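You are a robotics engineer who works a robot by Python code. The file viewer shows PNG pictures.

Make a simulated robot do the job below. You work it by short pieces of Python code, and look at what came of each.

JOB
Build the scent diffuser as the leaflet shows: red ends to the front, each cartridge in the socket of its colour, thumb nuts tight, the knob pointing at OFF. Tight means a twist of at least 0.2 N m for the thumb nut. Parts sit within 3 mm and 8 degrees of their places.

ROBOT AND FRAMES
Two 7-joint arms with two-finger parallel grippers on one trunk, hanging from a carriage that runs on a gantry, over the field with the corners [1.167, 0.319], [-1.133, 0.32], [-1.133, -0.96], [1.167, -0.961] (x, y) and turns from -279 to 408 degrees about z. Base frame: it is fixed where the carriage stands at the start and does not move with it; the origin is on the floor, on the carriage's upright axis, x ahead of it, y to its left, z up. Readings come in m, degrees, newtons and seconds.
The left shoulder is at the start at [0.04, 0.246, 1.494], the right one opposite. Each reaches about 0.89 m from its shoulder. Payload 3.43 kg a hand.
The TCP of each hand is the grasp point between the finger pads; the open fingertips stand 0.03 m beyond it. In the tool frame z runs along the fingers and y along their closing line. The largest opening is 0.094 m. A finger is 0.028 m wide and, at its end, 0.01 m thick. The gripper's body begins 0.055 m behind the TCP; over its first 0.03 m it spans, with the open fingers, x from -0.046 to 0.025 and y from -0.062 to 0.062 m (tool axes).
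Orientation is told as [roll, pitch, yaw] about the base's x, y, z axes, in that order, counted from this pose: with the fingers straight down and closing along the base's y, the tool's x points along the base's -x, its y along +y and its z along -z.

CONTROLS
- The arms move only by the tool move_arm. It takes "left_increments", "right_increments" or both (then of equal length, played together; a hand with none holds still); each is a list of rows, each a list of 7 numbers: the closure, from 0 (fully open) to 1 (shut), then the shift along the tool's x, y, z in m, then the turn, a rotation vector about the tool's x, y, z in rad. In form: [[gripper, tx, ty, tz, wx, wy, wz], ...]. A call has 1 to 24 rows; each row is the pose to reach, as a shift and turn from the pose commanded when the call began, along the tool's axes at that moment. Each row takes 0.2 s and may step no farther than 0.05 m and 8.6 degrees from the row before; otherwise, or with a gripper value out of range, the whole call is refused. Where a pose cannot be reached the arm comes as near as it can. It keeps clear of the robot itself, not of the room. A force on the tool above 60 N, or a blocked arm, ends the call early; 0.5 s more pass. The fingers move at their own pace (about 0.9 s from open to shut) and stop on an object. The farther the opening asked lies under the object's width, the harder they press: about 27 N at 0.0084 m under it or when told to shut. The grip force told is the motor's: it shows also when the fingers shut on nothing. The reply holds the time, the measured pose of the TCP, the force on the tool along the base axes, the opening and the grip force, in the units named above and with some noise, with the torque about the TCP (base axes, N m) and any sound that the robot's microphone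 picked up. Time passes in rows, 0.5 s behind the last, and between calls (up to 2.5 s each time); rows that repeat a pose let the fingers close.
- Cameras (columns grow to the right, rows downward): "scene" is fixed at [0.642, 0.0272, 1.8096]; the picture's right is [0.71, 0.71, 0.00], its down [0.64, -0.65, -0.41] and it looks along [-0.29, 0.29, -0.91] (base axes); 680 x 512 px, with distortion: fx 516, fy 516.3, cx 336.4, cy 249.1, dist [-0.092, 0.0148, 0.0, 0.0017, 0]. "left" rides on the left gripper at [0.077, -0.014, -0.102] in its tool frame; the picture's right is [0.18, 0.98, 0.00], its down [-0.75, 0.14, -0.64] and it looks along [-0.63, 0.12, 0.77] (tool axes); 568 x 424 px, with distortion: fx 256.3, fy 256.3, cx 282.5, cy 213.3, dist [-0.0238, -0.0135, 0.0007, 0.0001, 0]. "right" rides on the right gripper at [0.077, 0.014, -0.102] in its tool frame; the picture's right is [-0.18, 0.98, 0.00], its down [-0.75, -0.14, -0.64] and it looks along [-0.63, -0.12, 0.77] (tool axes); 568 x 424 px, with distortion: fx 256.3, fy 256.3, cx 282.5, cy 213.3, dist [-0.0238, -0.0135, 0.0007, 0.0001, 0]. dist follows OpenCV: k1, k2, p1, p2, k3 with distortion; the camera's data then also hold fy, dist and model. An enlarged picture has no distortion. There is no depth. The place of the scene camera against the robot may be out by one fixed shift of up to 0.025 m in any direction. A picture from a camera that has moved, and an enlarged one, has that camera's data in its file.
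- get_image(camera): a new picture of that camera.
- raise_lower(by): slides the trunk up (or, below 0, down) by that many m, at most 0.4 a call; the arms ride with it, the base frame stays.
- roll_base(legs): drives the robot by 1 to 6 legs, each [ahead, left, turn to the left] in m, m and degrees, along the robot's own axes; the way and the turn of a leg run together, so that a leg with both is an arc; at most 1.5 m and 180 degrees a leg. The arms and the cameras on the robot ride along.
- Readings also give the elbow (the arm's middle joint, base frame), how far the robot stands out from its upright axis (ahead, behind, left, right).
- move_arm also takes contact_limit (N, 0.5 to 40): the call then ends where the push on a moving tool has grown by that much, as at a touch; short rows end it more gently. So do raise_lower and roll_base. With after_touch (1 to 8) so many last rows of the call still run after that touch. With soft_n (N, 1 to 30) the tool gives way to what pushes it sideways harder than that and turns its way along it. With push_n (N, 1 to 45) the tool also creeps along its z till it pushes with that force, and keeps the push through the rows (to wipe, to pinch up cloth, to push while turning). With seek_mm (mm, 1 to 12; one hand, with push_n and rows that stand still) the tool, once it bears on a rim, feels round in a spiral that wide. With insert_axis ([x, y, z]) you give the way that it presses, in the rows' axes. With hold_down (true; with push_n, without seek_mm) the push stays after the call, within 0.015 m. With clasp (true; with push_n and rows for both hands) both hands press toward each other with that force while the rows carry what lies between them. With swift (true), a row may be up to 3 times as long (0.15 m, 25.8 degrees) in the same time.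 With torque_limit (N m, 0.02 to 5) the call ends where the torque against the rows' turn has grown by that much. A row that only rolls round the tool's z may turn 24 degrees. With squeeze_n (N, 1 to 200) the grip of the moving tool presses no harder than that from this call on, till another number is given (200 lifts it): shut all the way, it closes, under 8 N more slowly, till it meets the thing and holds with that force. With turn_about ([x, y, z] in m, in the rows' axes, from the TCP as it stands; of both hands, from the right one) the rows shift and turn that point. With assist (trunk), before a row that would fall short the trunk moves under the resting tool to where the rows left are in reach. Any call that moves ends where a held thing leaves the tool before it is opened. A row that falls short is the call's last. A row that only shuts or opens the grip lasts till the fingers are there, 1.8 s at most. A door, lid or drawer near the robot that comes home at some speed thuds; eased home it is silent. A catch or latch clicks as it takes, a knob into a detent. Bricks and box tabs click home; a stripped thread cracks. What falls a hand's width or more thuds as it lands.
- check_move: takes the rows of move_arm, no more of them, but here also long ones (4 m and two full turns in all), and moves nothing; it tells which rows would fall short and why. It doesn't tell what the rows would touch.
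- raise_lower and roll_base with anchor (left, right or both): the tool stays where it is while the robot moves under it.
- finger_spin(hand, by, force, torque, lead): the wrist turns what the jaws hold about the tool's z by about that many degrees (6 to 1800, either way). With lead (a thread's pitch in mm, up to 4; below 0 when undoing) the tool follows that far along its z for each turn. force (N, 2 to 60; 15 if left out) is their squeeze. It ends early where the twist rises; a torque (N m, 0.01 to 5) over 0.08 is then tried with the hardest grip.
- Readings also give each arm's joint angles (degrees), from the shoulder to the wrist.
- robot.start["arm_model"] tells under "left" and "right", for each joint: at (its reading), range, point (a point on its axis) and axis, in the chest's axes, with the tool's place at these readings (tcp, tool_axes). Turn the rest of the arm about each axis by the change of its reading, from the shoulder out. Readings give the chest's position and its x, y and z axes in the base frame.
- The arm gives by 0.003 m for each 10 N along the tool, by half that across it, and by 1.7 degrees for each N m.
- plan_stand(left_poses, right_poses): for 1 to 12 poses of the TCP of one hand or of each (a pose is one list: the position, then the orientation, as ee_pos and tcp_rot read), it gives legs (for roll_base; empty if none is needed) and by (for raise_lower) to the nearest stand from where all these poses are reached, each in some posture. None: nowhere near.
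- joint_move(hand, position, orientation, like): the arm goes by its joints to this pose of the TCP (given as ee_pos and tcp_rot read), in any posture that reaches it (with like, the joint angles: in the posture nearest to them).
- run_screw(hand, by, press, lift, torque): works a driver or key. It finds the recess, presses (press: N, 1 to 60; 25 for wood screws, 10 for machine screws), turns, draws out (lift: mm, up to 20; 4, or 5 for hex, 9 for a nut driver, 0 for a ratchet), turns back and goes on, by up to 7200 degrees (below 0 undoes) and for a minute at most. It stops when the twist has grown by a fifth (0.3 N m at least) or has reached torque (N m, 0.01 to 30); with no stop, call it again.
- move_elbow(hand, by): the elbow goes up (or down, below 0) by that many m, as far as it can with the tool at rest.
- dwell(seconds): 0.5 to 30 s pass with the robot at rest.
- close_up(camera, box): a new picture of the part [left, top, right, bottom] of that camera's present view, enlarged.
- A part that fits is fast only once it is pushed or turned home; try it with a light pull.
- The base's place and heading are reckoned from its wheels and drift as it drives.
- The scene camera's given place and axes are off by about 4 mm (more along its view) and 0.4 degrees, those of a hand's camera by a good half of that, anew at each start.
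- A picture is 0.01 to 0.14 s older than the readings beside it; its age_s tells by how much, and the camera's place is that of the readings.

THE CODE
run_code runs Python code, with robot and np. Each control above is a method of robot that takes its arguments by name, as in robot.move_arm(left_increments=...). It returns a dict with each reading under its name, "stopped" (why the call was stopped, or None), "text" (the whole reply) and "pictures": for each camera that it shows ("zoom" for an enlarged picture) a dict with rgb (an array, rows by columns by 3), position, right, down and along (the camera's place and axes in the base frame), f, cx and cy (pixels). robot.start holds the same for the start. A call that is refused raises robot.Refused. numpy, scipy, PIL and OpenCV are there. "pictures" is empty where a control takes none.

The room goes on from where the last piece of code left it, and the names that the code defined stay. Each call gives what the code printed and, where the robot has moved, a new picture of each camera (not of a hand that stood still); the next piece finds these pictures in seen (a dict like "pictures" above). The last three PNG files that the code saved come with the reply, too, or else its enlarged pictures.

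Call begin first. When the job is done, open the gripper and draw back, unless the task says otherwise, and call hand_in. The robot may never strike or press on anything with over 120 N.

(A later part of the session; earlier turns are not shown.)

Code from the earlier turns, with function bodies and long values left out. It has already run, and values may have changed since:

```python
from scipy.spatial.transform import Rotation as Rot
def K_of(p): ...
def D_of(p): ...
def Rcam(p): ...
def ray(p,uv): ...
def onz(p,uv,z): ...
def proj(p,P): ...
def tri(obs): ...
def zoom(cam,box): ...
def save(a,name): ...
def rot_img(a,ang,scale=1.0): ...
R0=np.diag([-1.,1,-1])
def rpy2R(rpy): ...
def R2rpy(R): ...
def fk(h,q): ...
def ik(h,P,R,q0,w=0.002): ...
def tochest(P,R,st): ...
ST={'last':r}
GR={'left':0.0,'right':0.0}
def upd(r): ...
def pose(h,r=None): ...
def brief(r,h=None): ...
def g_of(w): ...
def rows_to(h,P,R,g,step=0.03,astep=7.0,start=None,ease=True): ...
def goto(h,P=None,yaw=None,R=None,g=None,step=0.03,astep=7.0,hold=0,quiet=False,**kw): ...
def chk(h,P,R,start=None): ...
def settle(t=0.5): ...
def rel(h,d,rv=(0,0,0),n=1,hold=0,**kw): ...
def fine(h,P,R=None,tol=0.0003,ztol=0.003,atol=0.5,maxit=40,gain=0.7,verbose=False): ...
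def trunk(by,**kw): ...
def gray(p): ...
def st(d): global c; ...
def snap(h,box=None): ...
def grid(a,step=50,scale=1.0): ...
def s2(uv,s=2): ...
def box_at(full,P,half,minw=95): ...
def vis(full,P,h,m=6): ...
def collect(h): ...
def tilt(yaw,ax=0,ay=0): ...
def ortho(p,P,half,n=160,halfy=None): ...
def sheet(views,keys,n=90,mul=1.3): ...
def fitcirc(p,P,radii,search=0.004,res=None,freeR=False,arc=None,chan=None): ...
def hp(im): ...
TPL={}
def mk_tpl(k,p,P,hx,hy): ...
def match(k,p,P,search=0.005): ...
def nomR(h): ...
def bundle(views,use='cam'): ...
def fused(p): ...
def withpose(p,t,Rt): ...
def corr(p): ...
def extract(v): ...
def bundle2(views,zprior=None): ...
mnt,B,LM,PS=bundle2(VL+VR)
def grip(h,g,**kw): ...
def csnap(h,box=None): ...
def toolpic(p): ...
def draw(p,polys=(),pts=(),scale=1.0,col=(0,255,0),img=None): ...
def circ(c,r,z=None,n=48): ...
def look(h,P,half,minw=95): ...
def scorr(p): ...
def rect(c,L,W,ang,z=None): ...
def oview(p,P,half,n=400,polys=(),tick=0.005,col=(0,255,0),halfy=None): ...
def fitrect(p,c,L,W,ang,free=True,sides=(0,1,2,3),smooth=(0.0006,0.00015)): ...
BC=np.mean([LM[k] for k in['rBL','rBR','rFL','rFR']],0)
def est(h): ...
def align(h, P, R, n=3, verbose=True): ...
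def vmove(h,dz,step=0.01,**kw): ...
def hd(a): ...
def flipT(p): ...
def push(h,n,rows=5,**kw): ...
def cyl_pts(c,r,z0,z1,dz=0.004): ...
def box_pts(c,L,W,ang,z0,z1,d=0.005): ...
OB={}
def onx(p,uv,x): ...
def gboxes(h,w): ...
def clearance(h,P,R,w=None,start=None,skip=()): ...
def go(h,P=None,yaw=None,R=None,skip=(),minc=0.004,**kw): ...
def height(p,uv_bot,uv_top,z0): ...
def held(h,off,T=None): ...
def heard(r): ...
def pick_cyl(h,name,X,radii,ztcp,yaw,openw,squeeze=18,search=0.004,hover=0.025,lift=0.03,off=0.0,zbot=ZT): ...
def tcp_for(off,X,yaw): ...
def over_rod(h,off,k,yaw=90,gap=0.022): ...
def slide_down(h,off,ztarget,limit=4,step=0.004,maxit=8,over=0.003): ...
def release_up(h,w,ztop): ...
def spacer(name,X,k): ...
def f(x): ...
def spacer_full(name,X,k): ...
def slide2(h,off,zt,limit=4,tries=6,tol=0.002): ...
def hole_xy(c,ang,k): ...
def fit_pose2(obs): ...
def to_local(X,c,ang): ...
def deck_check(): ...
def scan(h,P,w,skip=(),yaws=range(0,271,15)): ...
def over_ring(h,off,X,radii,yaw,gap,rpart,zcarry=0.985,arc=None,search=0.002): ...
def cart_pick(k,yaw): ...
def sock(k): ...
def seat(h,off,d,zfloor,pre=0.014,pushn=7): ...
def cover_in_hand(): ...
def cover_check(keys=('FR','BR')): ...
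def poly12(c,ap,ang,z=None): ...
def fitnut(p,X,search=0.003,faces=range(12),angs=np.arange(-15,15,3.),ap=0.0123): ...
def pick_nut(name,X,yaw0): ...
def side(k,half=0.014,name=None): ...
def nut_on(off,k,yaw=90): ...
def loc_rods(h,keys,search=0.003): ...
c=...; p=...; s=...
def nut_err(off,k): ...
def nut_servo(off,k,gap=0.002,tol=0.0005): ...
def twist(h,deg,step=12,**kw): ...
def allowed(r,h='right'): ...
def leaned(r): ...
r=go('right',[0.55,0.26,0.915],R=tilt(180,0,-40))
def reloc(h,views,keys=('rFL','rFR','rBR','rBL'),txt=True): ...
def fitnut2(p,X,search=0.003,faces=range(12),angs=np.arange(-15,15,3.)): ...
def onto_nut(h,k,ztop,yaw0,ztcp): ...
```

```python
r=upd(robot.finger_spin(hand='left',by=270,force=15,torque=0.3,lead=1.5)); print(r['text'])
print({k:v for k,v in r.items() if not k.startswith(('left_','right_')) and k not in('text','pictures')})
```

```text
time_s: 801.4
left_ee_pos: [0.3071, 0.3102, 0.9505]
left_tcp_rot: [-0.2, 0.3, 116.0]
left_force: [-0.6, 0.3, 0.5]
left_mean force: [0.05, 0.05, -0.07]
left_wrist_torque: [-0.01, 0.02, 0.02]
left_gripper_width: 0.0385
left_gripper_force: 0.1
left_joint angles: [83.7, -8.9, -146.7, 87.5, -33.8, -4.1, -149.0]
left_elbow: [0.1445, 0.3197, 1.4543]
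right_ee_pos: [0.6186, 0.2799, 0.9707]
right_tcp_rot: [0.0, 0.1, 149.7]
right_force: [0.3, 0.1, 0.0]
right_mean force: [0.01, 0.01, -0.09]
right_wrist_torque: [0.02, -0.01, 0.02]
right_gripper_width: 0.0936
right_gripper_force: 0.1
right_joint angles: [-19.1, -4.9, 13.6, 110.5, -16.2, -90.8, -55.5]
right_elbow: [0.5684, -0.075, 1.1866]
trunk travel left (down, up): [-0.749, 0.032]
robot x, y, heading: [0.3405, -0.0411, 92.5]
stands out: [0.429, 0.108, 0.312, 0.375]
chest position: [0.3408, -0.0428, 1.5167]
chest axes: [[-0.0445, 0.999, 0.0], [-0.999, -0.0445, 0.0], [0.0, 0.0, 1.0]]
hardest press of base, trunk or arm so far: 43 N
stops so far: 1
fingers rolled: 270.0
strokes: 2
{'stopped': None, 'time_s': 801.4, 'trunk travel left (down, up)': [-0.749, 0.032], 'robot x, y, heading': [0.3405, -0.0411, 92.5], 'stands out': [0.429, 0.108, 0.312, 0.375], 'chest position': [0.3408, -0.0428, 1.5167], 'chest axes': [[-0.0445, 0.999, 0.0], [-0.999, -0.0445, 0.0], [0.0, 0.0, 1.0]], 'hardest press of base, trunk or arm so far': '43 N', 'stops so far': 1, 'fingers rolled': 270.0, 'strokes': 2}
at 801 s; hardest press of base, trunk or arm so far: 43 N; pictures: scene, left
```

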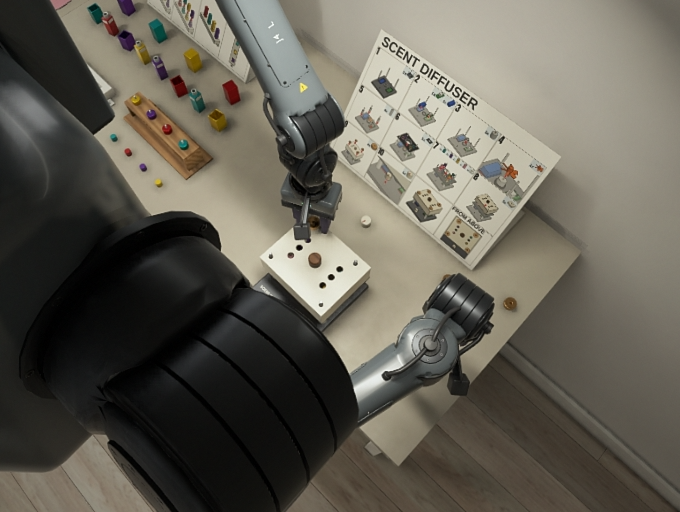

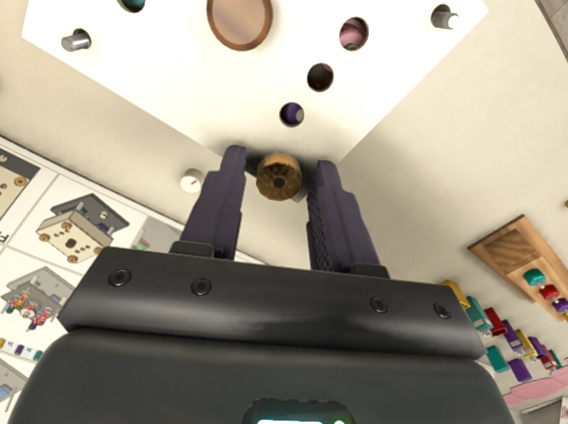

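```python
GR['left']=g_of(0.0385)
X=np.array([LM['rBL'][0],LM['rBL'][1],0.93])
p=look('left',X,0.018); c2,ap2,ang2,s,ch=fitnut2(p,X); print(c2-X,ang2,s); save(oview(p,X,0.017,400,[poly12(c2,ap2,ang2),circ(ch,0.004),circ([ch[0],ch[1],0.9277],0.002)]),'a.png')
print(robot.check_move(left_increments=[[GR['left'],0,0,0,0,0,-0.14*(i+1)] for i in range(23)])['text'])
r=vmove('left',0.02,step=0.005); brief(r,'left')
r=upd(robot.move_elbow(hand='left',by=-0.08)); brief(r,'left'); print(r['left_elbow'])
```

```text
[-0.0003  0.0005  0.    ] -3.2186395624961532 4.560480981952146
every row is in reach
left p [0.3071, 0.3117, 0.97] rot [-0.2, 0.3, 116.0] F [-0.5, 0.5, 0.4] T [0.04, -0.03, 0.02] w 0.0385 gf 0.0 q [82.8, -3.9, -139.5, 89.6, -40.6, -6.8, -152.8]
  TXT: left joints allow a turn about the tool's z of: [20.0, -360.0] | hardest press of base, trunk or arm so far: 43 N | stops so far: 1
left p [0.3068, 0.3121, 0.9704] rot [-0.2, 0.4, 116.0] F [0.3, 0.1, 0.3] T [0.0, 0.01, 0.01] w 0.0385 gf 0.1 q [68.6, 8.1, -116.3, 86.9, -59.3, -19.4, -168.2]
  TXT: hardest press of base, trunk or arm so far: 43 N | stops so far: 1
[0.0564, 0.2952, 1.3805]
at 804 s; hardest press of base, trunk or arm so far: 43 N; pictures: scene, left, a.png
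```

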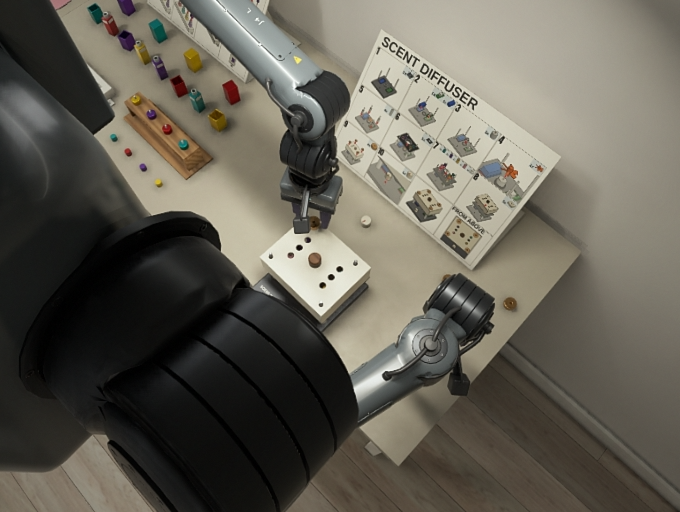

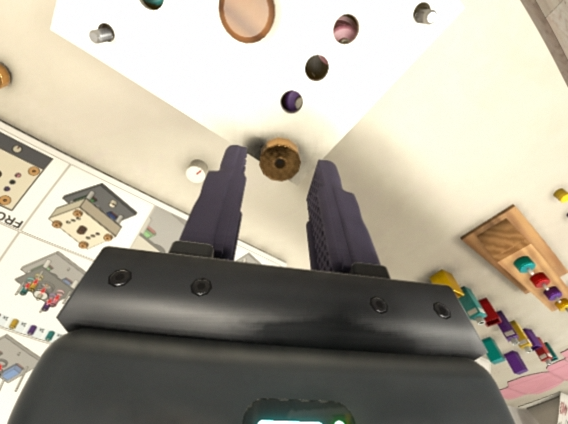

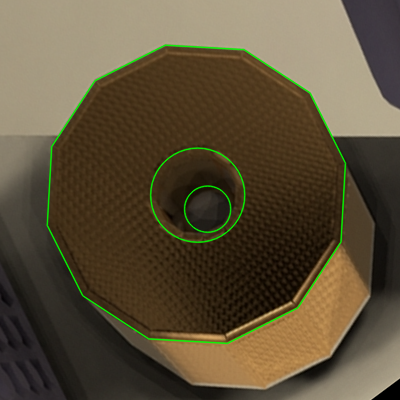

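```python
def twist_chk(h,deg,step=8,**kw):
    while abs(deg)>1e-6:
        dg=float(np.clip(deg,-step*23,step*23)); n=int(np.ceil(abs(dg)/step))
        t=robot.check_move(**{h+'_increments':[[GR[h],0,0,0,0,0,float(np.radians(dg)*(i+1)/n)] for i in range(n)]})['text']
        if 'every row' not in t: raise RuntimeError(t)
        r=twist(h,dg,step=step,**kw); deg-=dg
        if r['stopped'] or leaned(r): brief(r,h); break
    return r
twist_chk('left',-240); brief(ST['last'],'left')
onto_nut('left','rBL',0.930,-4,0.9505)
def extra(r):
    known=('time_s','left_','right_','trunk travel','robot x','stands out','chest ','hardest','stops so far')
    return ' | '.join(l for l in r['text'].split('\n') if not l.startswith(known) and l.strip())
def spin(h,by=120,torque=0.3,lead=1.5,force=15):
    t=robot.check_move(**{h+'_increments':[[GR[h],0,0,0,0,0,float(np.radians(by+15)*(i+1)/20)] for i in range(20)]})['text']
    if 'every row' not in t: raise RuntimeError(t)
    kw={'lead':lead} if lead else {}
    r=upd(robot.finger_spin(hand=h,by=by,force=force,torque=torque,**kw)); GR[h]=g_of(r[h+'_gripper_width'])
    print('spin:',r[h+'_ee_pos'],r[h+'_tcp_rot'],'q',r[h+'_joint angles'],'|',r['stopped'],'|',extra(r)); return r
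r=spin('left')
```

```text
left p [0.307, 0.3104, 0.9701] rot [0.2, -0.2, -3.8] F [0.9, -0.1, 0.4] T [-0.02, -0.02, 0.01] w 0.0385 gf 0.0 q [50.2, 13.3, -89.7, 83.6, -74.2, -37.2, 58.3]
  TXT: left joints allow a turn about the tool's z of: [260.0, -120.0] | hardest press of base, trunk or arm so far: 43 N | stops so far: 1
nut [ 1.7 -0.1  0. ] 0.0124 -3.2 6.14 hole [ 1.5 -0.2  0. ]
 offset [ -1.1   0.9 -19.9] z 0.9499
 offset [  0.4   1.3 -21.7] z 0.9517
 offset [ -0.8  -0.1 -19.7] z 0.9497
 offset [  0.2  -0.2 -21.4] z 0.9514
left p [0.3083, 0.3114, 0.9523] rot [-0.2, -0.3, -3.2] F [-0.2, 0.2, -0.7] T [0.03, -0.01, 0.01] w 0.0363 gf 0.1 q [54.3, 11.8, -98.1, 81.1, -67.8, -31.5, 59.6]
  TXT: left joints allow a turn about the tool's z of: [260.0, -290.0] | hardest press of base, trunk or arm so far: 43 N | stops so far: 1
spin: [0.3074, 0.3112, 0.9522] [0.1, -0.2, -123.1] q [64.4, 8.0, -114.0, 82.9, -59.7, -21.7, -51.3] | None | fingers rolled: 120.0 | strokes: 2
at 824 s; hardest press of base, trunk or arm so far: 43 N; pictures: scene, left, nut.png
```

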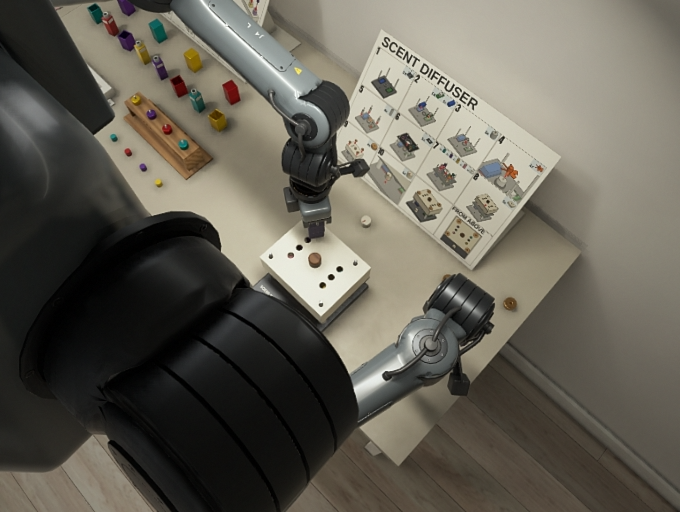

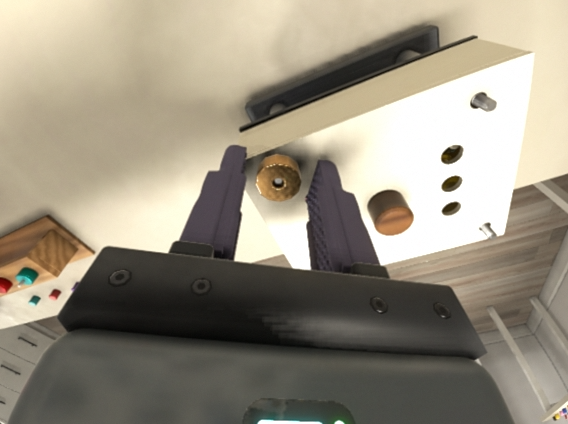

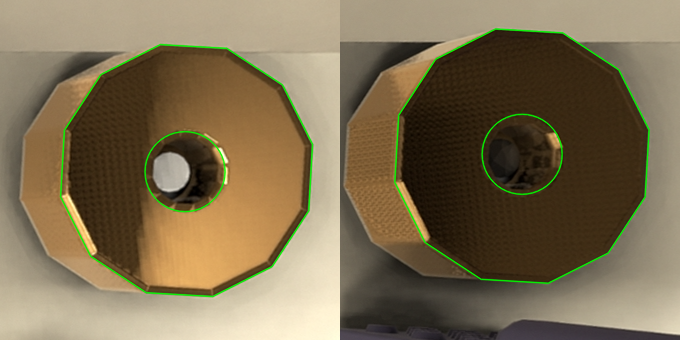

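```python
def recentre(h,k,ztop,ztcp,tol=0.0006):
    X=np.array([LM[k][0],LM[k][1],ztop]); yaw=ST['last'][h+'_tcp_rot'][2]; a0=(yaw+15)%30-15
    for i in range(6):
        p=look(h,X,0.018); c2,ap2,ang2,s,ch=fitnut2(p,X,search=0.004,angs=[a0-6,a0,a0+6]); t,Rt=p['T']; cm=(c2+ch)/2; e=R0@(Rt.T@(cm-t)); dz=ztcp-t[2]
        if abs(e[0])<tol*1.3 and abs(e[1])<tol and abs(dz)<0.0013: break
        assert np.hypot(e[0],e[1])<0.005
        rel(h,Rt@(R0@np.array([e[0]*0.7,e[1]*0.7,0]))+[0,0,dz*0.6],hold=1)
    print(' centred',(e*1000).round(1),'z',round(t[2],4),'nut at',((cm-X)*1000).round(1),'ang',round(ang2,1),'yaw',yaw)
for i in range(3):
    twist_chk('left',-120); recentre('left','rBL',0.9295,0.9503)
    r=spin('left')
    if r['stopped'] or r['fingers rolled']<110 or leaned(r): break
print(r['text'])
```

```text
centred [ -0.3   0.4 -21.3] z 0.9508 nut at [ 1.  -0.4  0. ] ang -2.8 yaw -3.0
spin: [0.307, 0.3096, 0.9503] [0.2, -0.4, -122.9] q [59.6, 10.0, -106.8, 81.8, -63.7, -26.1, -55.4] | None | fingers rolled: 120.0 | strokes: 2
 centred [ -0.   -0.1 -21.1] z 0.9506 nut at [1.  0.3 0. ] ang -3.2 yaw -3.0
spin: [0.3074, 0.3094, 0.9499] [0.0, 0.0, -123.4] q [56.7, 11.1, -102.3, 81.6, -65.9, -29.4, -58.1] | None | fingers rolled: 120.0 | strokes: 2
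 centred [  0.2  -0.1 -20.8] z 0.9502 nut at [-0.5  1.3  0. ] ang -3.0 yaw -3.2
spin: [0.3078, 0.3105, 0.9499] [0.0, -0.1, -123.3] q [55.1, 11.5, -99.6, 81.3, -67.3, -31.1, -59.4] | None | fingers rolled: 120.0 | strokes: 2
time_s: 857.4
left_ee_pos: [0.3078, 0.3105, 0.9499]
left_tcp_rot: [0.0, -0.1, -123.3]
left_force: [0.3, -0.3, 0.0]
left_mean force: [-0.07, -0.04, -0.06]
left_wrist_torque: [-0.04, -0.01, 0.01]
left_gripper_width: 0.0383
left_gripper_force: 0.0
left_joint angles: [55.1, 11.5, -99.6, 81.3, -67.3, -31.1, -59.4]
left_elbow: [0.04, 0.2599, 1.3199]
right_ee_pos: [0.619, 0.2803, 0.9706]
right_tcp_rot: [0.0, 0.1, 149.7]
right_force: [0.2, -0.2, 0.7]
right_mean force: [0.01, 0.21, 0.16]
right_wrist_torque: [0.02, 0.01, 0.01]
right_gripper_width: 0.0936
right_gripper_force: 0.0
right_joint angles: [-19.0, -5.1, 13.7, 110.7, -16.3, -91.0, -55.6]
right_elbow: [0.5675, -0.0741, 1.1831]
trunk travel left (down, up): [-0.749, 0.032]
robot x, y, heading: [0.3405, -0.0411, 92.5]
stands out: [0.457, 0.107, 0.354, 0.375]
chest position: [0.3405, -0.0434, 1.5152]
chest axes: [[-0.0445, 0.999, 0.0], [-0.999, -0.0445, 0.0], [0.0, 0.0, 1.0]]
hardest press of base, trunk or arm so far: 43 N
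stops so far: 1
fingers rolled: 120.0
strokes: 2
at 857 s; hardest press of base, trunk or arm so far: 43 N; pictures: scene, 1710_zoom.png, 1716_zoom.png, 1719_zoom.png
```

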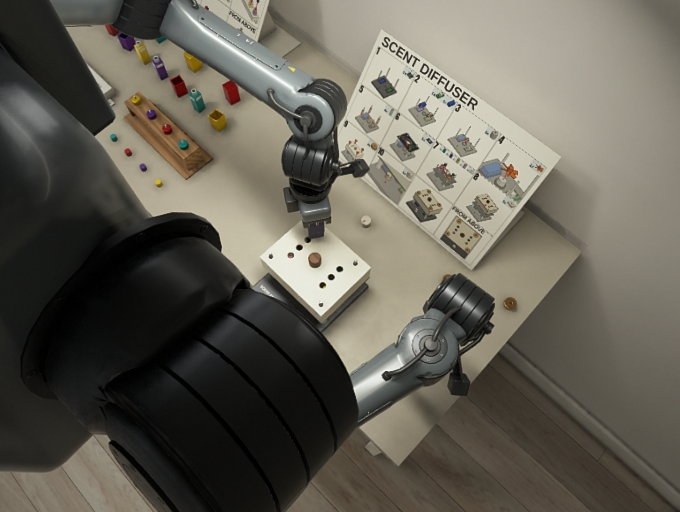

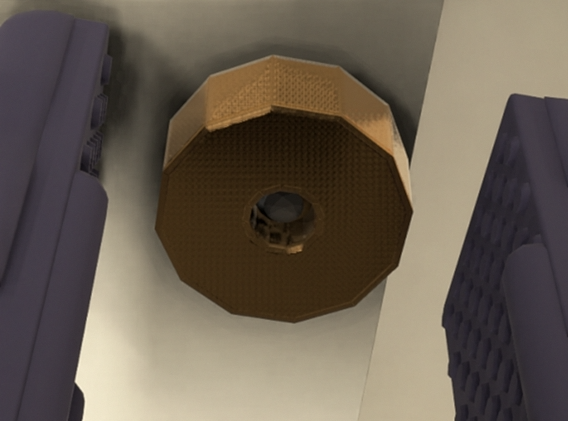

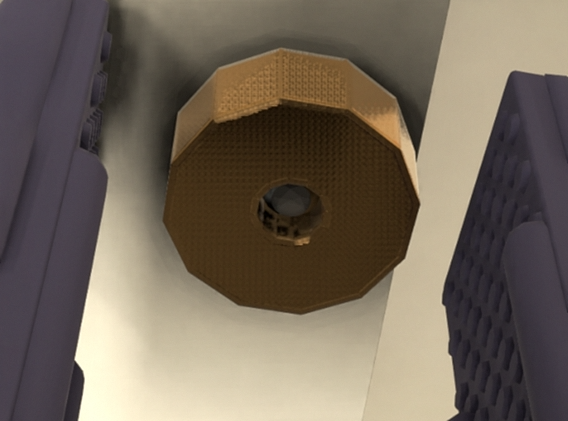

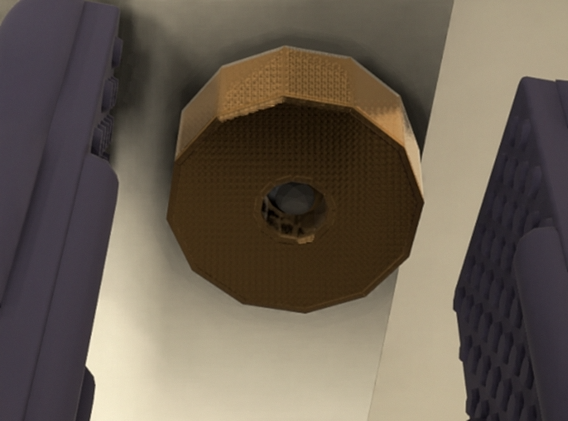

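```python
twist_chk('left',-120); recentre('left','rBL',0.9295,0.9503)
r=grip('left',1.0,squeeze_n=20); r=settle(); print('grip',r['left_gripper_width'],r['left_force'],r['left_wrist_torque'])
for i in range(3):
    r=twist('left',10,step=2.5,torque_limit=0.15); print(r['left_tcp_rot'],r['left_gripper_width'],r['left_force'],r['left_wrist_torque'],r['stopped'],heard(r))
    if r['stopped']: break
z0=est('left')[0][2]
for i in range(3):
    r=vmove('left',0.0008); r=settle(); print('pull',round(est('left')[0][2]-z0,4),r['left_force'],heard(r))
    if r['left_force'][2]<-3: break
r=vmove('left',-0.0008*(i+1)); print(settle()['left_force'])
```

```text
centred [ -0.3  -0.3 -21.2] z 0.9507 nut at [ 0.2 -0.1  0. ] ang -2.9 yaw -3.0
grip 0.0241 [-0.3, -0.3, 0.6] [0.01, -0.02, -0.01]
[-0.2, 0.1, -12.9] 0.0241 [-0.6, -0.9, 3.5] [0.0, 0.03, 0.01] None []
[-0.2, 0.1, -23.2] 0.0241 [0.0, -1.4, 2.8] [-0.05, 0.04, 0.0] None []
[-0.2, 0.0, -32.9] 0.0241 [0.9, -1.0, -0.5] [0.01, -0.01, 0.05] None []
pull -0.0 [0.3, 0.5, 0.0] []
pull -0.0 [0.3, 1.5, -3.7] []
[-1.0, 1.1, -0.4]
at 870 s; hardest press of base, trunk or arm so far: 43 N; pictures: scene, left, 1726_zoom.png
```

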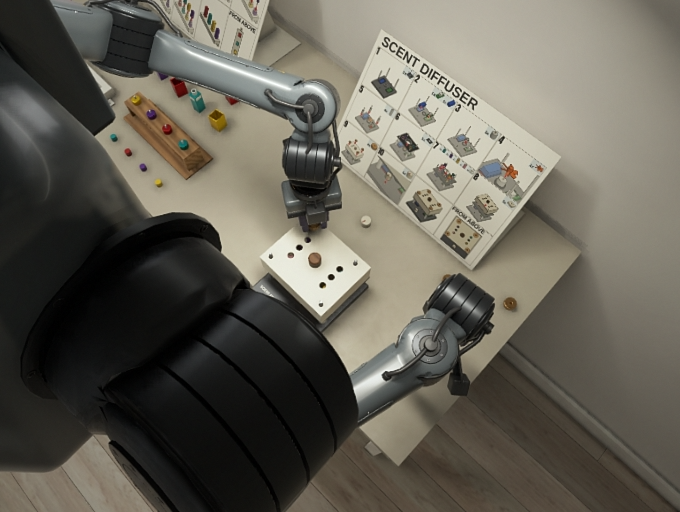

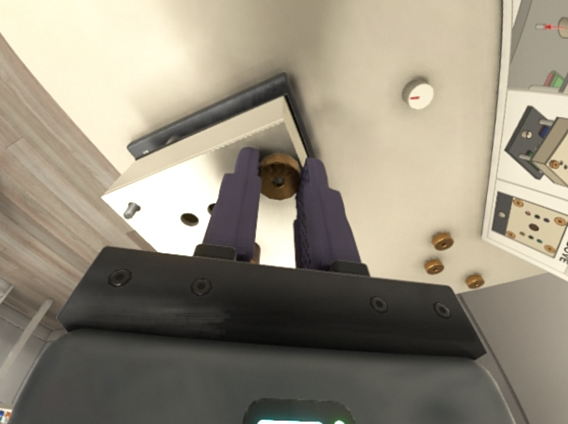

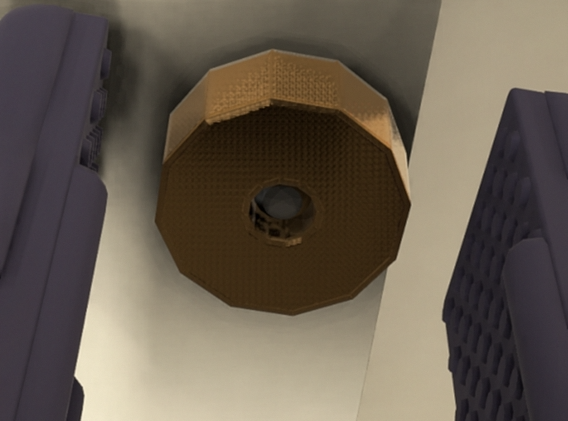

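```python
grip('left',g_of(0.038))
for P,R in [([0.56,0.32,0.90],tilt(180,0,-40)),([0.62,0.32,0.89],tilt(180,0,-35)),([0.56,0.34,0.88],tilt(180,0,-40)),([0.56,0.30,0.88],tilt(170,0,-40)),([0.56,0.25,0.88],tilt(160,0,-40))]:
    print(P,clearance('right',P,R),chk('right',P,R)[:140])
st=(0.3405,-0.0425,1.516,92.55)
p,R=tochest([0.56,0.30,0.90],tilt(180,0,-42),st)
for q0 in ([0,28,-21,82,66,-19,10],[20,40,-40,82,60,-10,30]):
    q,e,pts=ik('right',p,R,np.array(q0,float)); print(q.round(0),e,pts[3])
```

```text
[0.56, 0.32, 0.9] (0.0812, 'n2', np.float64(1.0)) right hand would fall short: row 2, 3, 4, 5, 6, 7 (row 2: the arm would meet the robot's body; short by 0.007 m and 4.0 degrees; another pos
[0.62, 0.32, 0.89] (0.066, 'n3', np.float64(1.0)) right hand would fall short: row 2, 3, 4, 5, 6 (row 2: the arm would meet the robot's body; short by 0.008 m and 4.0 degrees; another postur
[0.56, 0.34, 0.88] (0.053, 'n2', np.float64(1.0)) every row is in reach
[0.56, 0.3, 0.88] (0.0775, 'cover', np.float64(1.0)) every row is in reach
[0.56, 0.25, 0.88] (0.0692, 'cover', np.float64(1.0)) every row is in reach
[ 21.  51. -67.  80. -38.  13.   9.] 2.6598517334350286e-07 [ 0.1346 -0.4932 -0.2141]
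[ 21.  51. -67.  80. -38.  13.   9.] 2.6594111537287145e-07 [ 0.1346 -0.4932 -0.2141]
at 871 s; hardest press of base, trunk or arm so far: 43 N; pictures: scene, left
```

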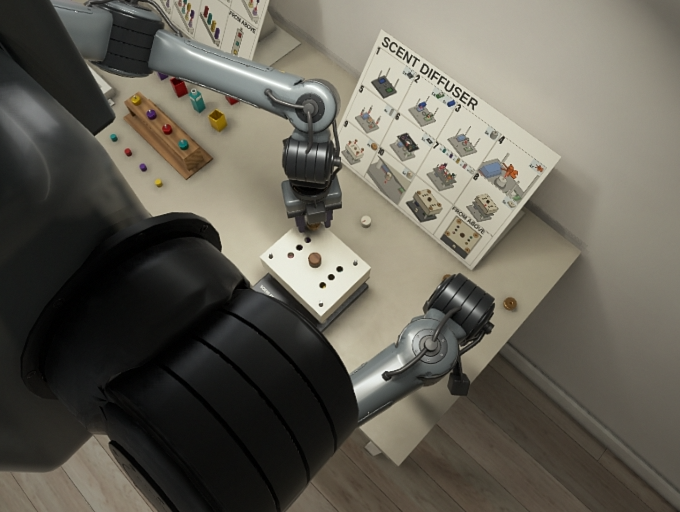

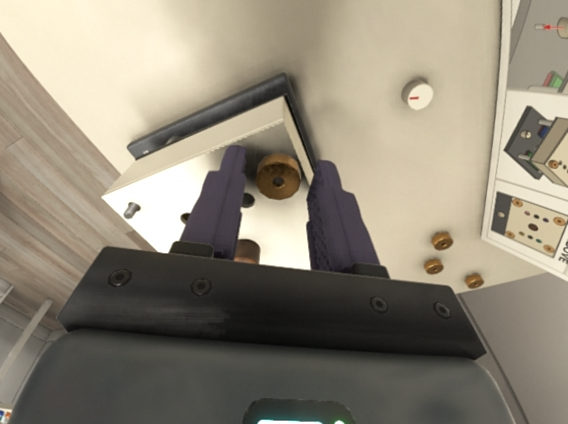

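```python
go('right',[0.60,0.28,0.87],yaw=170,quiet=True)
r=go('right',[0.55,0.29,0.88],R=tilt(175,0,-42)); print(leaned(r))
r=go('right',[0.52,0.31,0.905],R=tilt(180,0,-45)); print(leaned(r)); settle()
def sideh(h,k,half=0.014,name=None,s=1.0):
    q=look(h,LM[k]+[0,0,-0.005],half); im=draw(q,[circ(LM[k],0.002),circ(LM[k],0.0042,0.915)],scale=s); im=im[::-1,::-1].copy()
    if name: save(im,name)
    return im
sideh('right','rBL',name='side.png',s=2);
```

```text
right p [0.5508, 0.2914, 0.8811] rot [0.0, -42.1, 175.2] F [-0.1, -0.1, 1.5] T [0.0, 0.02, 0.01] w 0.0936 gf 0.1 q [-3.5, 29.4, -13.2, 71.8, -64.4, -11.1, -16.7]
  TXT: right joints allow a turn about the tool's z of: [210.0, -220.0] | hardest press of base, trunk or arm so far: 43 N | stops so far: 1
[]
right p [0.5192, 0.3083, 0.9037] rot [-0.2, -44.4, 179.9] F [-0.2, 1.0, -0.1] T [0.0, -0.01, 0.01] w 0.0936 gf 0.0 q [1.0, 28.2, -15.6, 72.3, -68.7, -11.6, -15.1]
  TXT: right joints allow a turn about the tool's z of: [200.0, -220.0] | hardest press of base, trunk or arm so far: 43 N | stops so far: 1
[]
at 878 s; hardest press of base, trunk or arm so far: 43 N; pictures: scene, right, side.png
```

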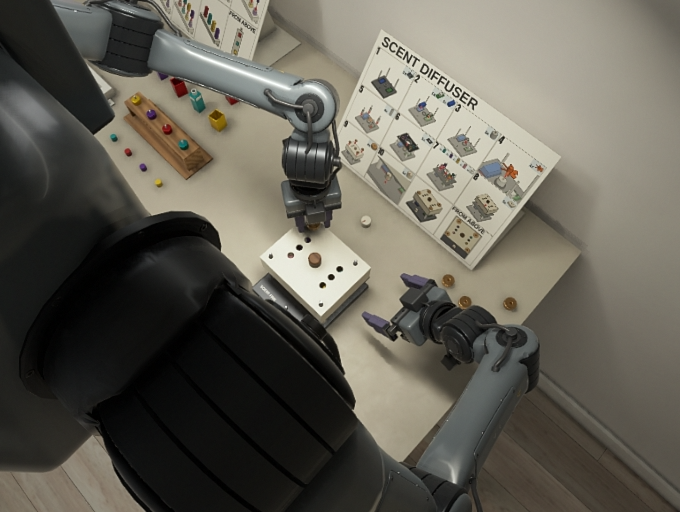

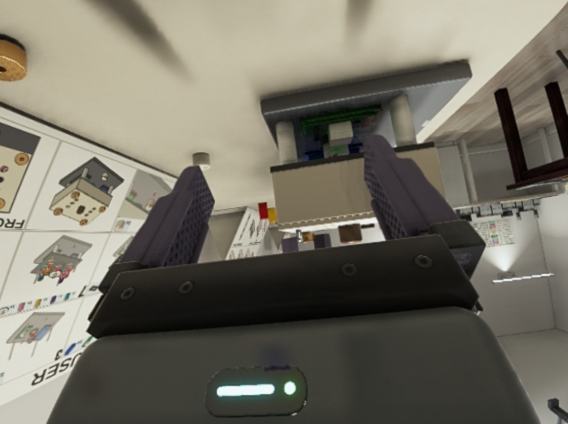

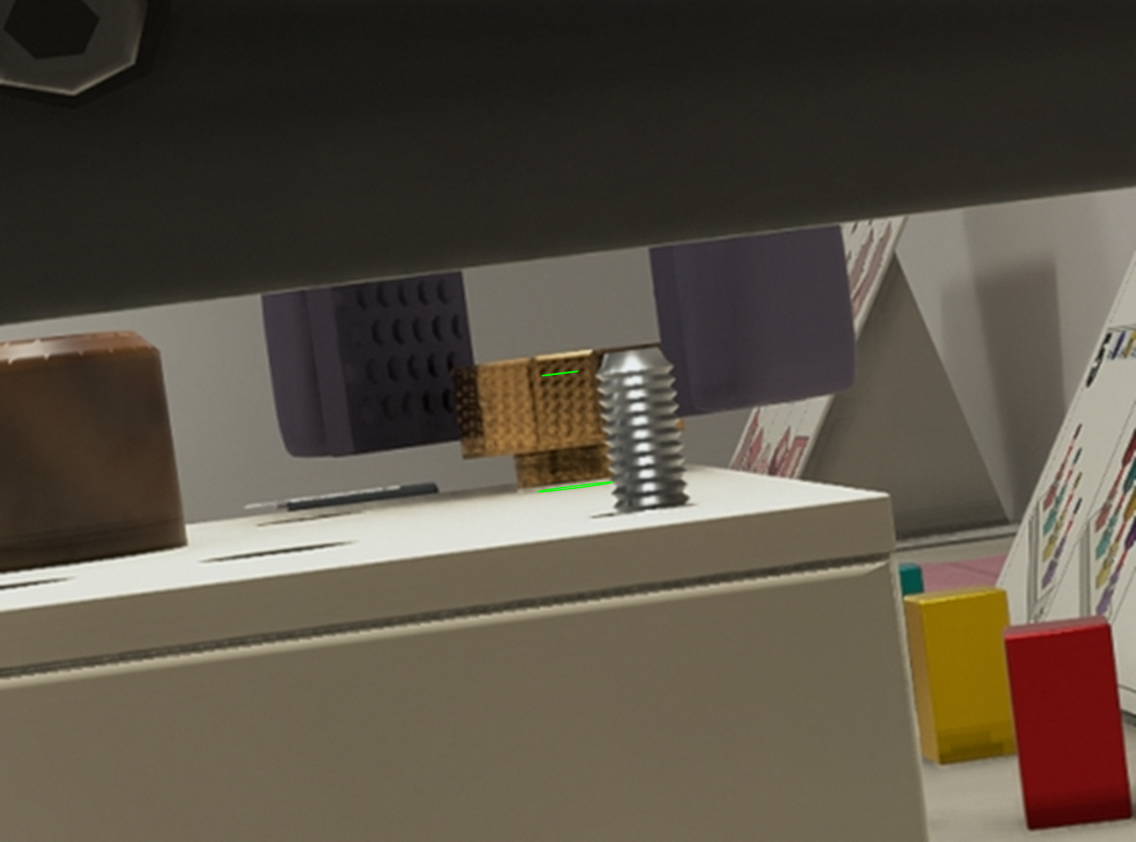

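```python
twist_chk('left',-30); ims=[]
for i in range(3):
    recentre('left','rBL',0.9292,0.9503)
    r=spin('left',lead=1.0)
    if r['stopped'] or r['fingers rolled']<110 or leaned(r): break
    twist_chk('left',-120); ims.append(sideh('right','rBL',s=2)[300:560,400:760])
print(r['text'].split('stops so far')[1])
ims.append(sideh('right','rBL',s=2)[300:560,400:760]); save(np.hstack(ims),'side.png')
```

```text
centred [  0.1   0.1 -21.1] z 0.9503 nut at [0.5 0.1 0. ] ang -3.2 yaw -2.8
spin: [0.3081, 0.3091, 0.9501] [0.0, -0.1, -123.3] q [54.7, 11.4, -99.5, 80.8, -67.2, -31.4, -59.8] | None | fingers rolled: 120.0 | strokes: 2
 centred [ -0.2   0.2 -20.8] z 0.95 nut at [-0.1  0.4  0. ] ang -2.6 yaw -2.9
spin: [0.3074, 0.31, 0.9488] [0.0, 0.0, -123.4] q [53.2, 11.9, -97.5, 80.7, -67.7, -32.9, -61.1] | None | fingers rolled: 120.0 | strokes: 2
 centred [  0.1   0.4 -19.8] z 0.949 nut at [-0.3  0.4  0. ] ang -8.2 yaw -2.9
spin: [0.3084, 0.3104, 0.951] [0.0, -0.3, -123.1] q [53.0, 11.6, -96.9, 80.3, -68.5, -32.9, -61.0] | None | fingers rolled: 120.0 | strokes: 2
: 1
fingers rolled: 120.0
strokes: 2
at 915 s; hardest press of base, trunk or arm so far: 43 N; pictures: scene, left, side.png
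```

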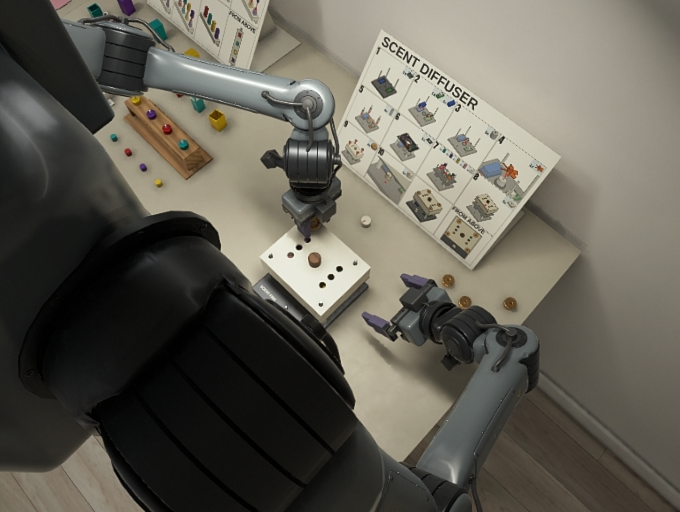

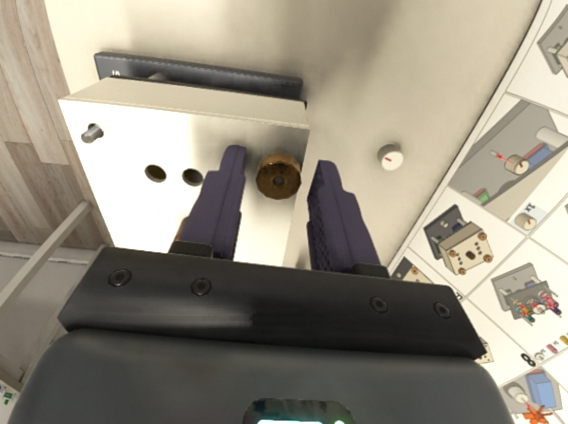

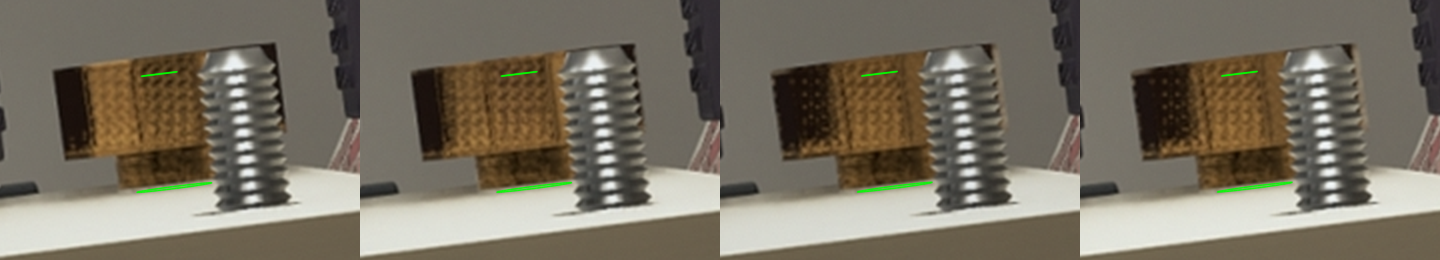

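```python
def square_up(h,k,ztop,ztcp):
    X=np.array([LM[k][0],LM[k][1],ztop]); p=look(h,X,0.018); c,ap,ang,s,ch=fitnut2(p,X,search=0.003)
    yaw=R2rpy(p['T'][1])[2]; d=(ang-yaw+15)%30-15; print('nut ang',round(ang,1),'yaw',round(yaw,1),'turn',round(d,1))
    if abs(d)>1: twist(h,-d,step=4)
    recentre(h,k,ztop,ztcp); return ang
def tq(h,n=3):
    T=[];F=[]
    for i in range(n):
        r=settle(0.5); T.append(r[h+'_wrist_torque']);F.append(r[h+'_force'])
    return np.mean(T,0).round(3),np.mean(F,0).round(1)
square_up('left','rBL',0.929,0.9503)
print('open',tq('left'))
r=grip('left',1.0,squeeze_n=200); print('grip',r['left_gripper_width'],r['left_gripper_force'],tq('left'))
for i in range(8):
    r=twist('left',2,step=1); T,F=tq('left',2); print(r['left_tcp_rot'],r['left_gripper_width'],T,F,heard(r),r['stopped'])
    if T[2]>0.25 or heard(r): break
```

```text
nut ang -11.9 yaw -3.1 turn -8.8
 centred [ -0.5  -0.1 -21.4] z 0.9504 nut at [-0.4 -1.4  0. ] ang -12.0 yaw -12.1
open (array([-0.01 ,  0.007, -0.01 ]), array([0. , 0. , 0.1]))
grip 0.0237 26.9 (array([0.02 , 0.   , 0.023]), array([-0.4,  1.2,  0.1]))
[0.0, -0.1, -13.4] 0.0239 [0.015 0.    0.12 ] [ 0.  -0.5  0.1] [] None
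[-0.1, -0.3, -15.4] 0.0239 [-0.05  -0.03   0.095] [ 2.1 -2.2  0.6] [] None
[0.1, -0.2, -17.4] 0.0239 [-0.045 -0.04   0.12 ] [ 1.8 -2.2 -0.4] [] None
[-0.1, -0.3, -19.4] 0.0239 [-0.055  0.02   0.1  ] [-0.2 -0.2 -0. ] [] None
[-0.1, -0.4, -21.1] 0.0239 [-0.06   0.015  0.095] [ 0.  -0.4  0. ] [] None
[-0.1, -0.2, -23.3] 0.0239 [-0.005 -0.035  0.105] [-0.   0.  -0.1] [] None
[-0.1, -0.3, -25.6] 0.0239 [-0.075  0.005  0.06 ] [ 1.  -1.3  3.9] [] None
[-0.1, -0.2, -27.4] 0.0239 [-0.03  -0.025  0.07 ] [ 1.3 -1.8  0.4] [] None
at 935 s; hardest press of base, trunk or arm so far: 43 N; pictures: scene, left, 1798_zoom.png, 1801_zoom.png, 1804_zoom.png
```

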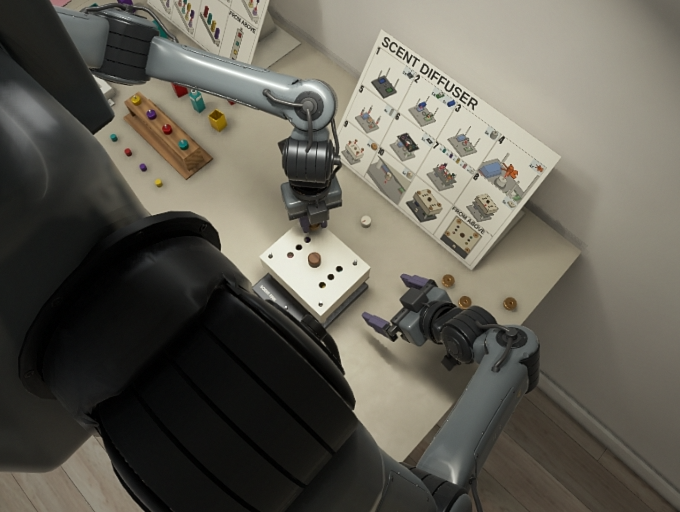

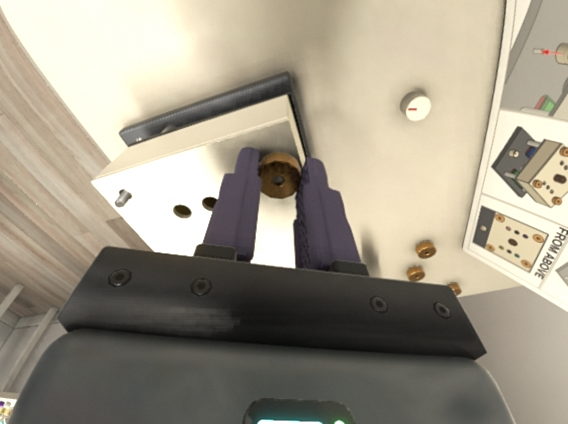

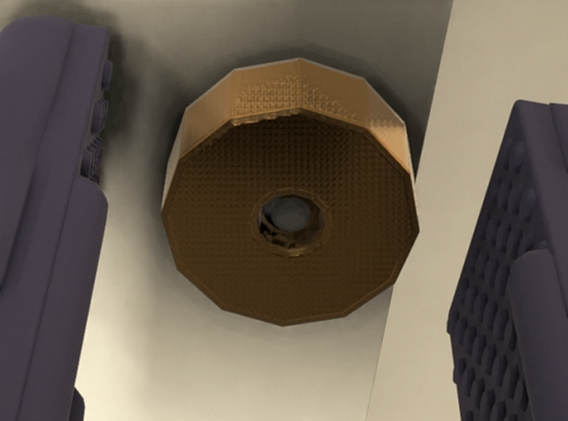

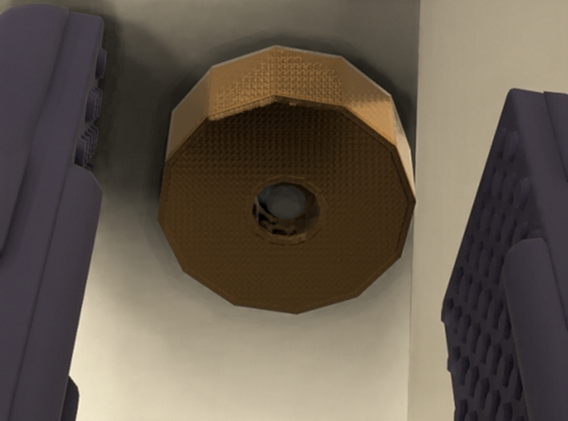

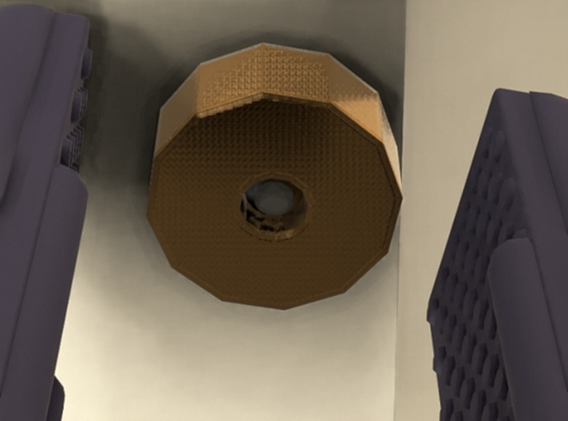

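```python
for i in range(8):
    r=twist_chk('left',15,step=1.5,torque_limit=0.22); T0=r['left_wrist_torque']; T,F=tq('left',2); print(r['left_tcp_rot'],r['left_gripper_width'],T0,T,F,heard(r),r['stopped'])
    if T[2]>0.27 or heard(r) or r['stopped']: break
sideh('right','rBL',name='side.png',s=1);
```

```text
[-0.1, -0.3, -42.1] 0.0242 [-0.04, 0.0, 0.21] [-0.055 -0.04   0.09 ] [ 0.1 -1.6  3.4] [] None
left p [0.3069, 0.3093, 0.9501] rot [-0.3, -0.2, -44.4] F [0.1, -0.5, 0.3] T [-0.07, 0.03, -0.03] w 0.024 gf 27.2 q [41.6, 12.5, -79.2, 78.6, -75.7, -44.8, 8.6]
STOPPED: stopped in row 3 (left hand): the torque grew by the amount asked; the commanded pose is now the measured one
  TXT: left joints allow a turn about the tool's z of: [220.0, -330.0] | hardest press of base, trunk or arm so far: 43 N | stops so far: 1 | stopped in row 3 (left hand): the torque grew by the amount asked; the commanded pose is now the measured one
[-0.3, -0.2, -44.4] 0.024 [-0.07, 0.03, -0.03] [ 0.05  -0.035 -0.025] [0.4 0.6 0.6] [] stopped in row 3 (left hand): the torque grew by the amount asked; the commanded pose is now the measured one
at 941 s; hardest press of base, trunk or arm so far: 43 N; pictures: scene, left, side.png
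```

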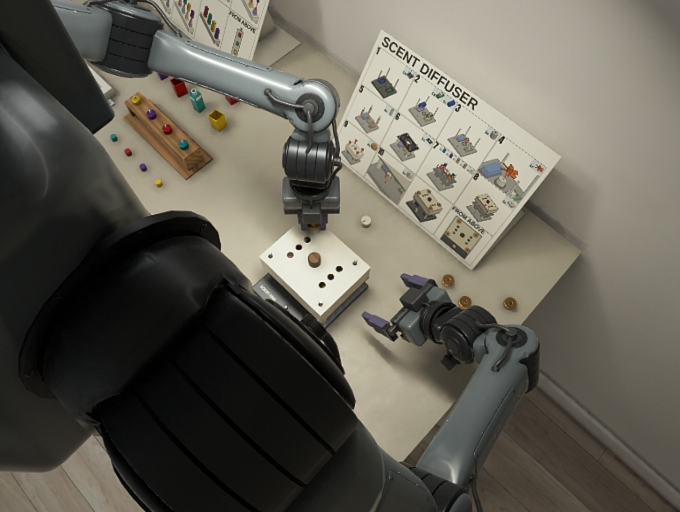

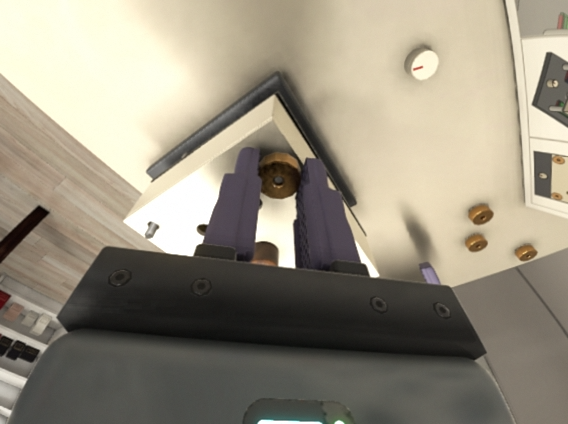

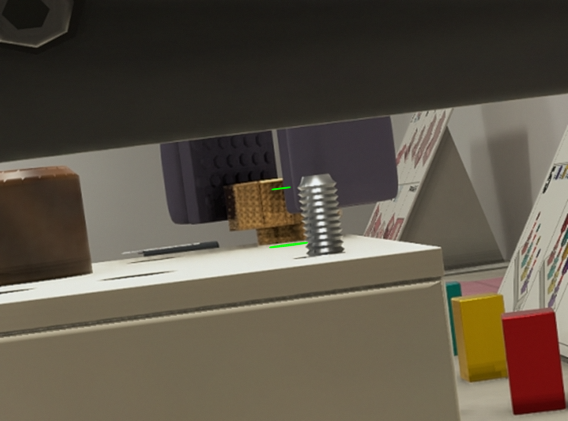

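```python
def base_pose_scene(keys=('rFL','rFR','rBR'),z=None):
    p=scorr(zoom('scene',[250,200,380,330])); out={}
    for k in keys:
        c,_,s=fitcirc(p,LM[k],[0.002],search=0.005); out[k]=((c-LM[k])[:2]*1000).round(1).tolist()+[round(float(s),1)]
    return out
print(base_pose_scene())
print(tq('left'))
y0=ST['last']['left_tcp_rot'][2]
r=twist_chk('left',24,step=1.2,torque_limit=0.32); print('turned',y0-r['left_tcp_rot'][2],r['left_gripper_width'],r['left_wrist_torque'],heard(r))
print(base_pose_scene())
```

```text
{'rFL': [-0.0, 0.4, 5.0], 'rFR': [-0.4, 0.3, 5.0], 'rBR': [-0.2, -0.0, 3.7]}
(array([ 0.033, -0.03 , -0.023]), array([ 0.2,  0. , -0.1]))
left p [0.3069, 0.3093, 0.95] rot [-0.3, -0.3, -60.2] F [-0.4, -1.0, 0.1] T [0.07, 0.0, -0.04] w 0.0243 gf 26.9 q [43.9, 12.6, -82.7, 78.9, -74.5, -42.4, -5.4]
STOPPED: stopped in row 15 (left hand): the torque grew by the amount asked; the commanded pose is now the measured one
  TXT: left joints allow a turn about the tool's z of: [200.0, -350.0] | hardest press of base, trunk or arm so far: 43 N | stops so far: 1 | stopped in row 15 (left hand): the torque grew by the amount asked; the commanded pose is now the measured one
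turned 15.900000000000006 0.0243 [0.07, 0.0, -0.04] []
{'rFL': [-0.0, 0.4, 5.0], 'rFR': [-0.4, 0.3, 5.0], 'rBR': [-0.2, -0.0, 3.7]}
at 948 s; hardest press of base, trunk or arm so far: 43 N; pictures: scene, left, 1848_zoom.png, 1854_zoom.png
```

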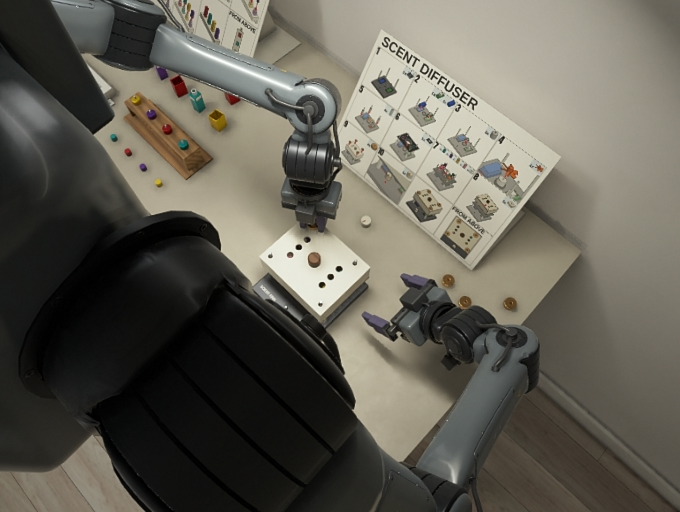

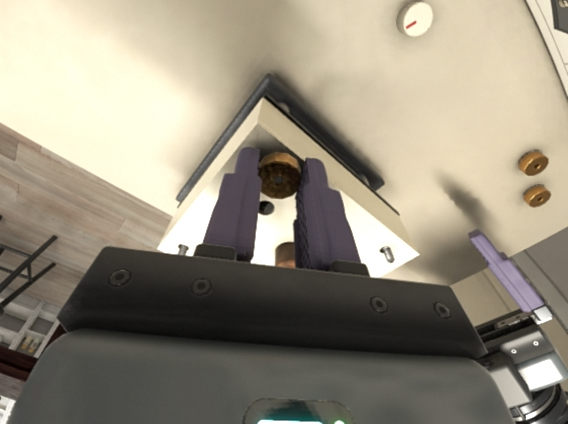

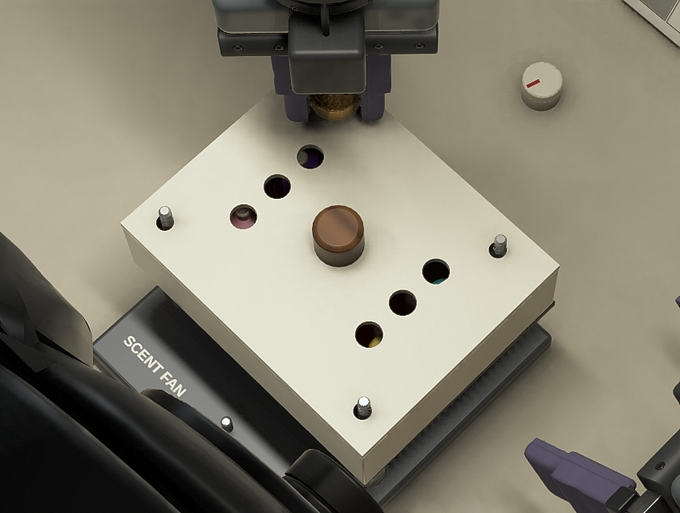

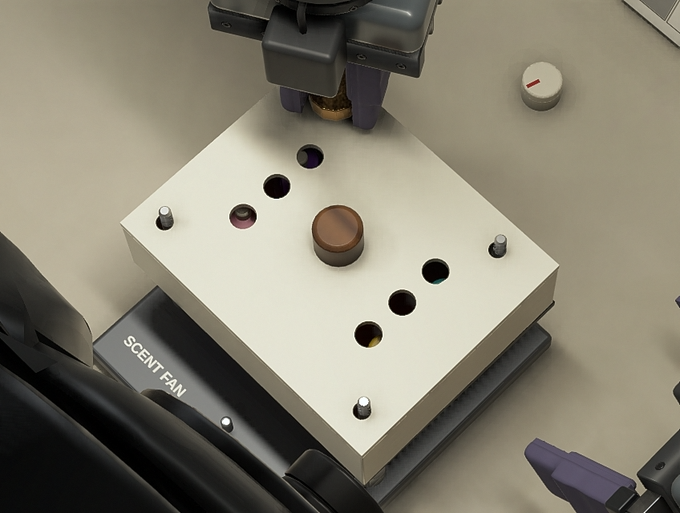

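```python
def proof(h,lim=0.26):
    settle(0.5); y0=ST['last'][h+'_tcp_rot'][2]; r=twist(h,6,step=0.25,torque_limit=lim)
    row=r['stopped'].split('row ')[1].split(' ')[0] if r['stopped'] else None
    print('proof',lim,'stopped in row',row,'turned',round((y0-r[h+'_tcp_rot'][2]+180)%360-180,1),r[h+'_wrist_torque'],r[h+'_gripper_width'],heard(r)); return r['stopped'] is not None
proof('left'); proof('left')
```

```text
proof 0.26 stopped in row 9 turned 1.4 [-0.01, 0.02, -0.02] 0.0243 []
proof 0.26 stopped in row 11 turned 2.0 [0.01, -0.07, -0.01] 0.0243 []
at 955 s; hardest press of base, trunk or arm so far: 43 N; pictures: scene, left
```

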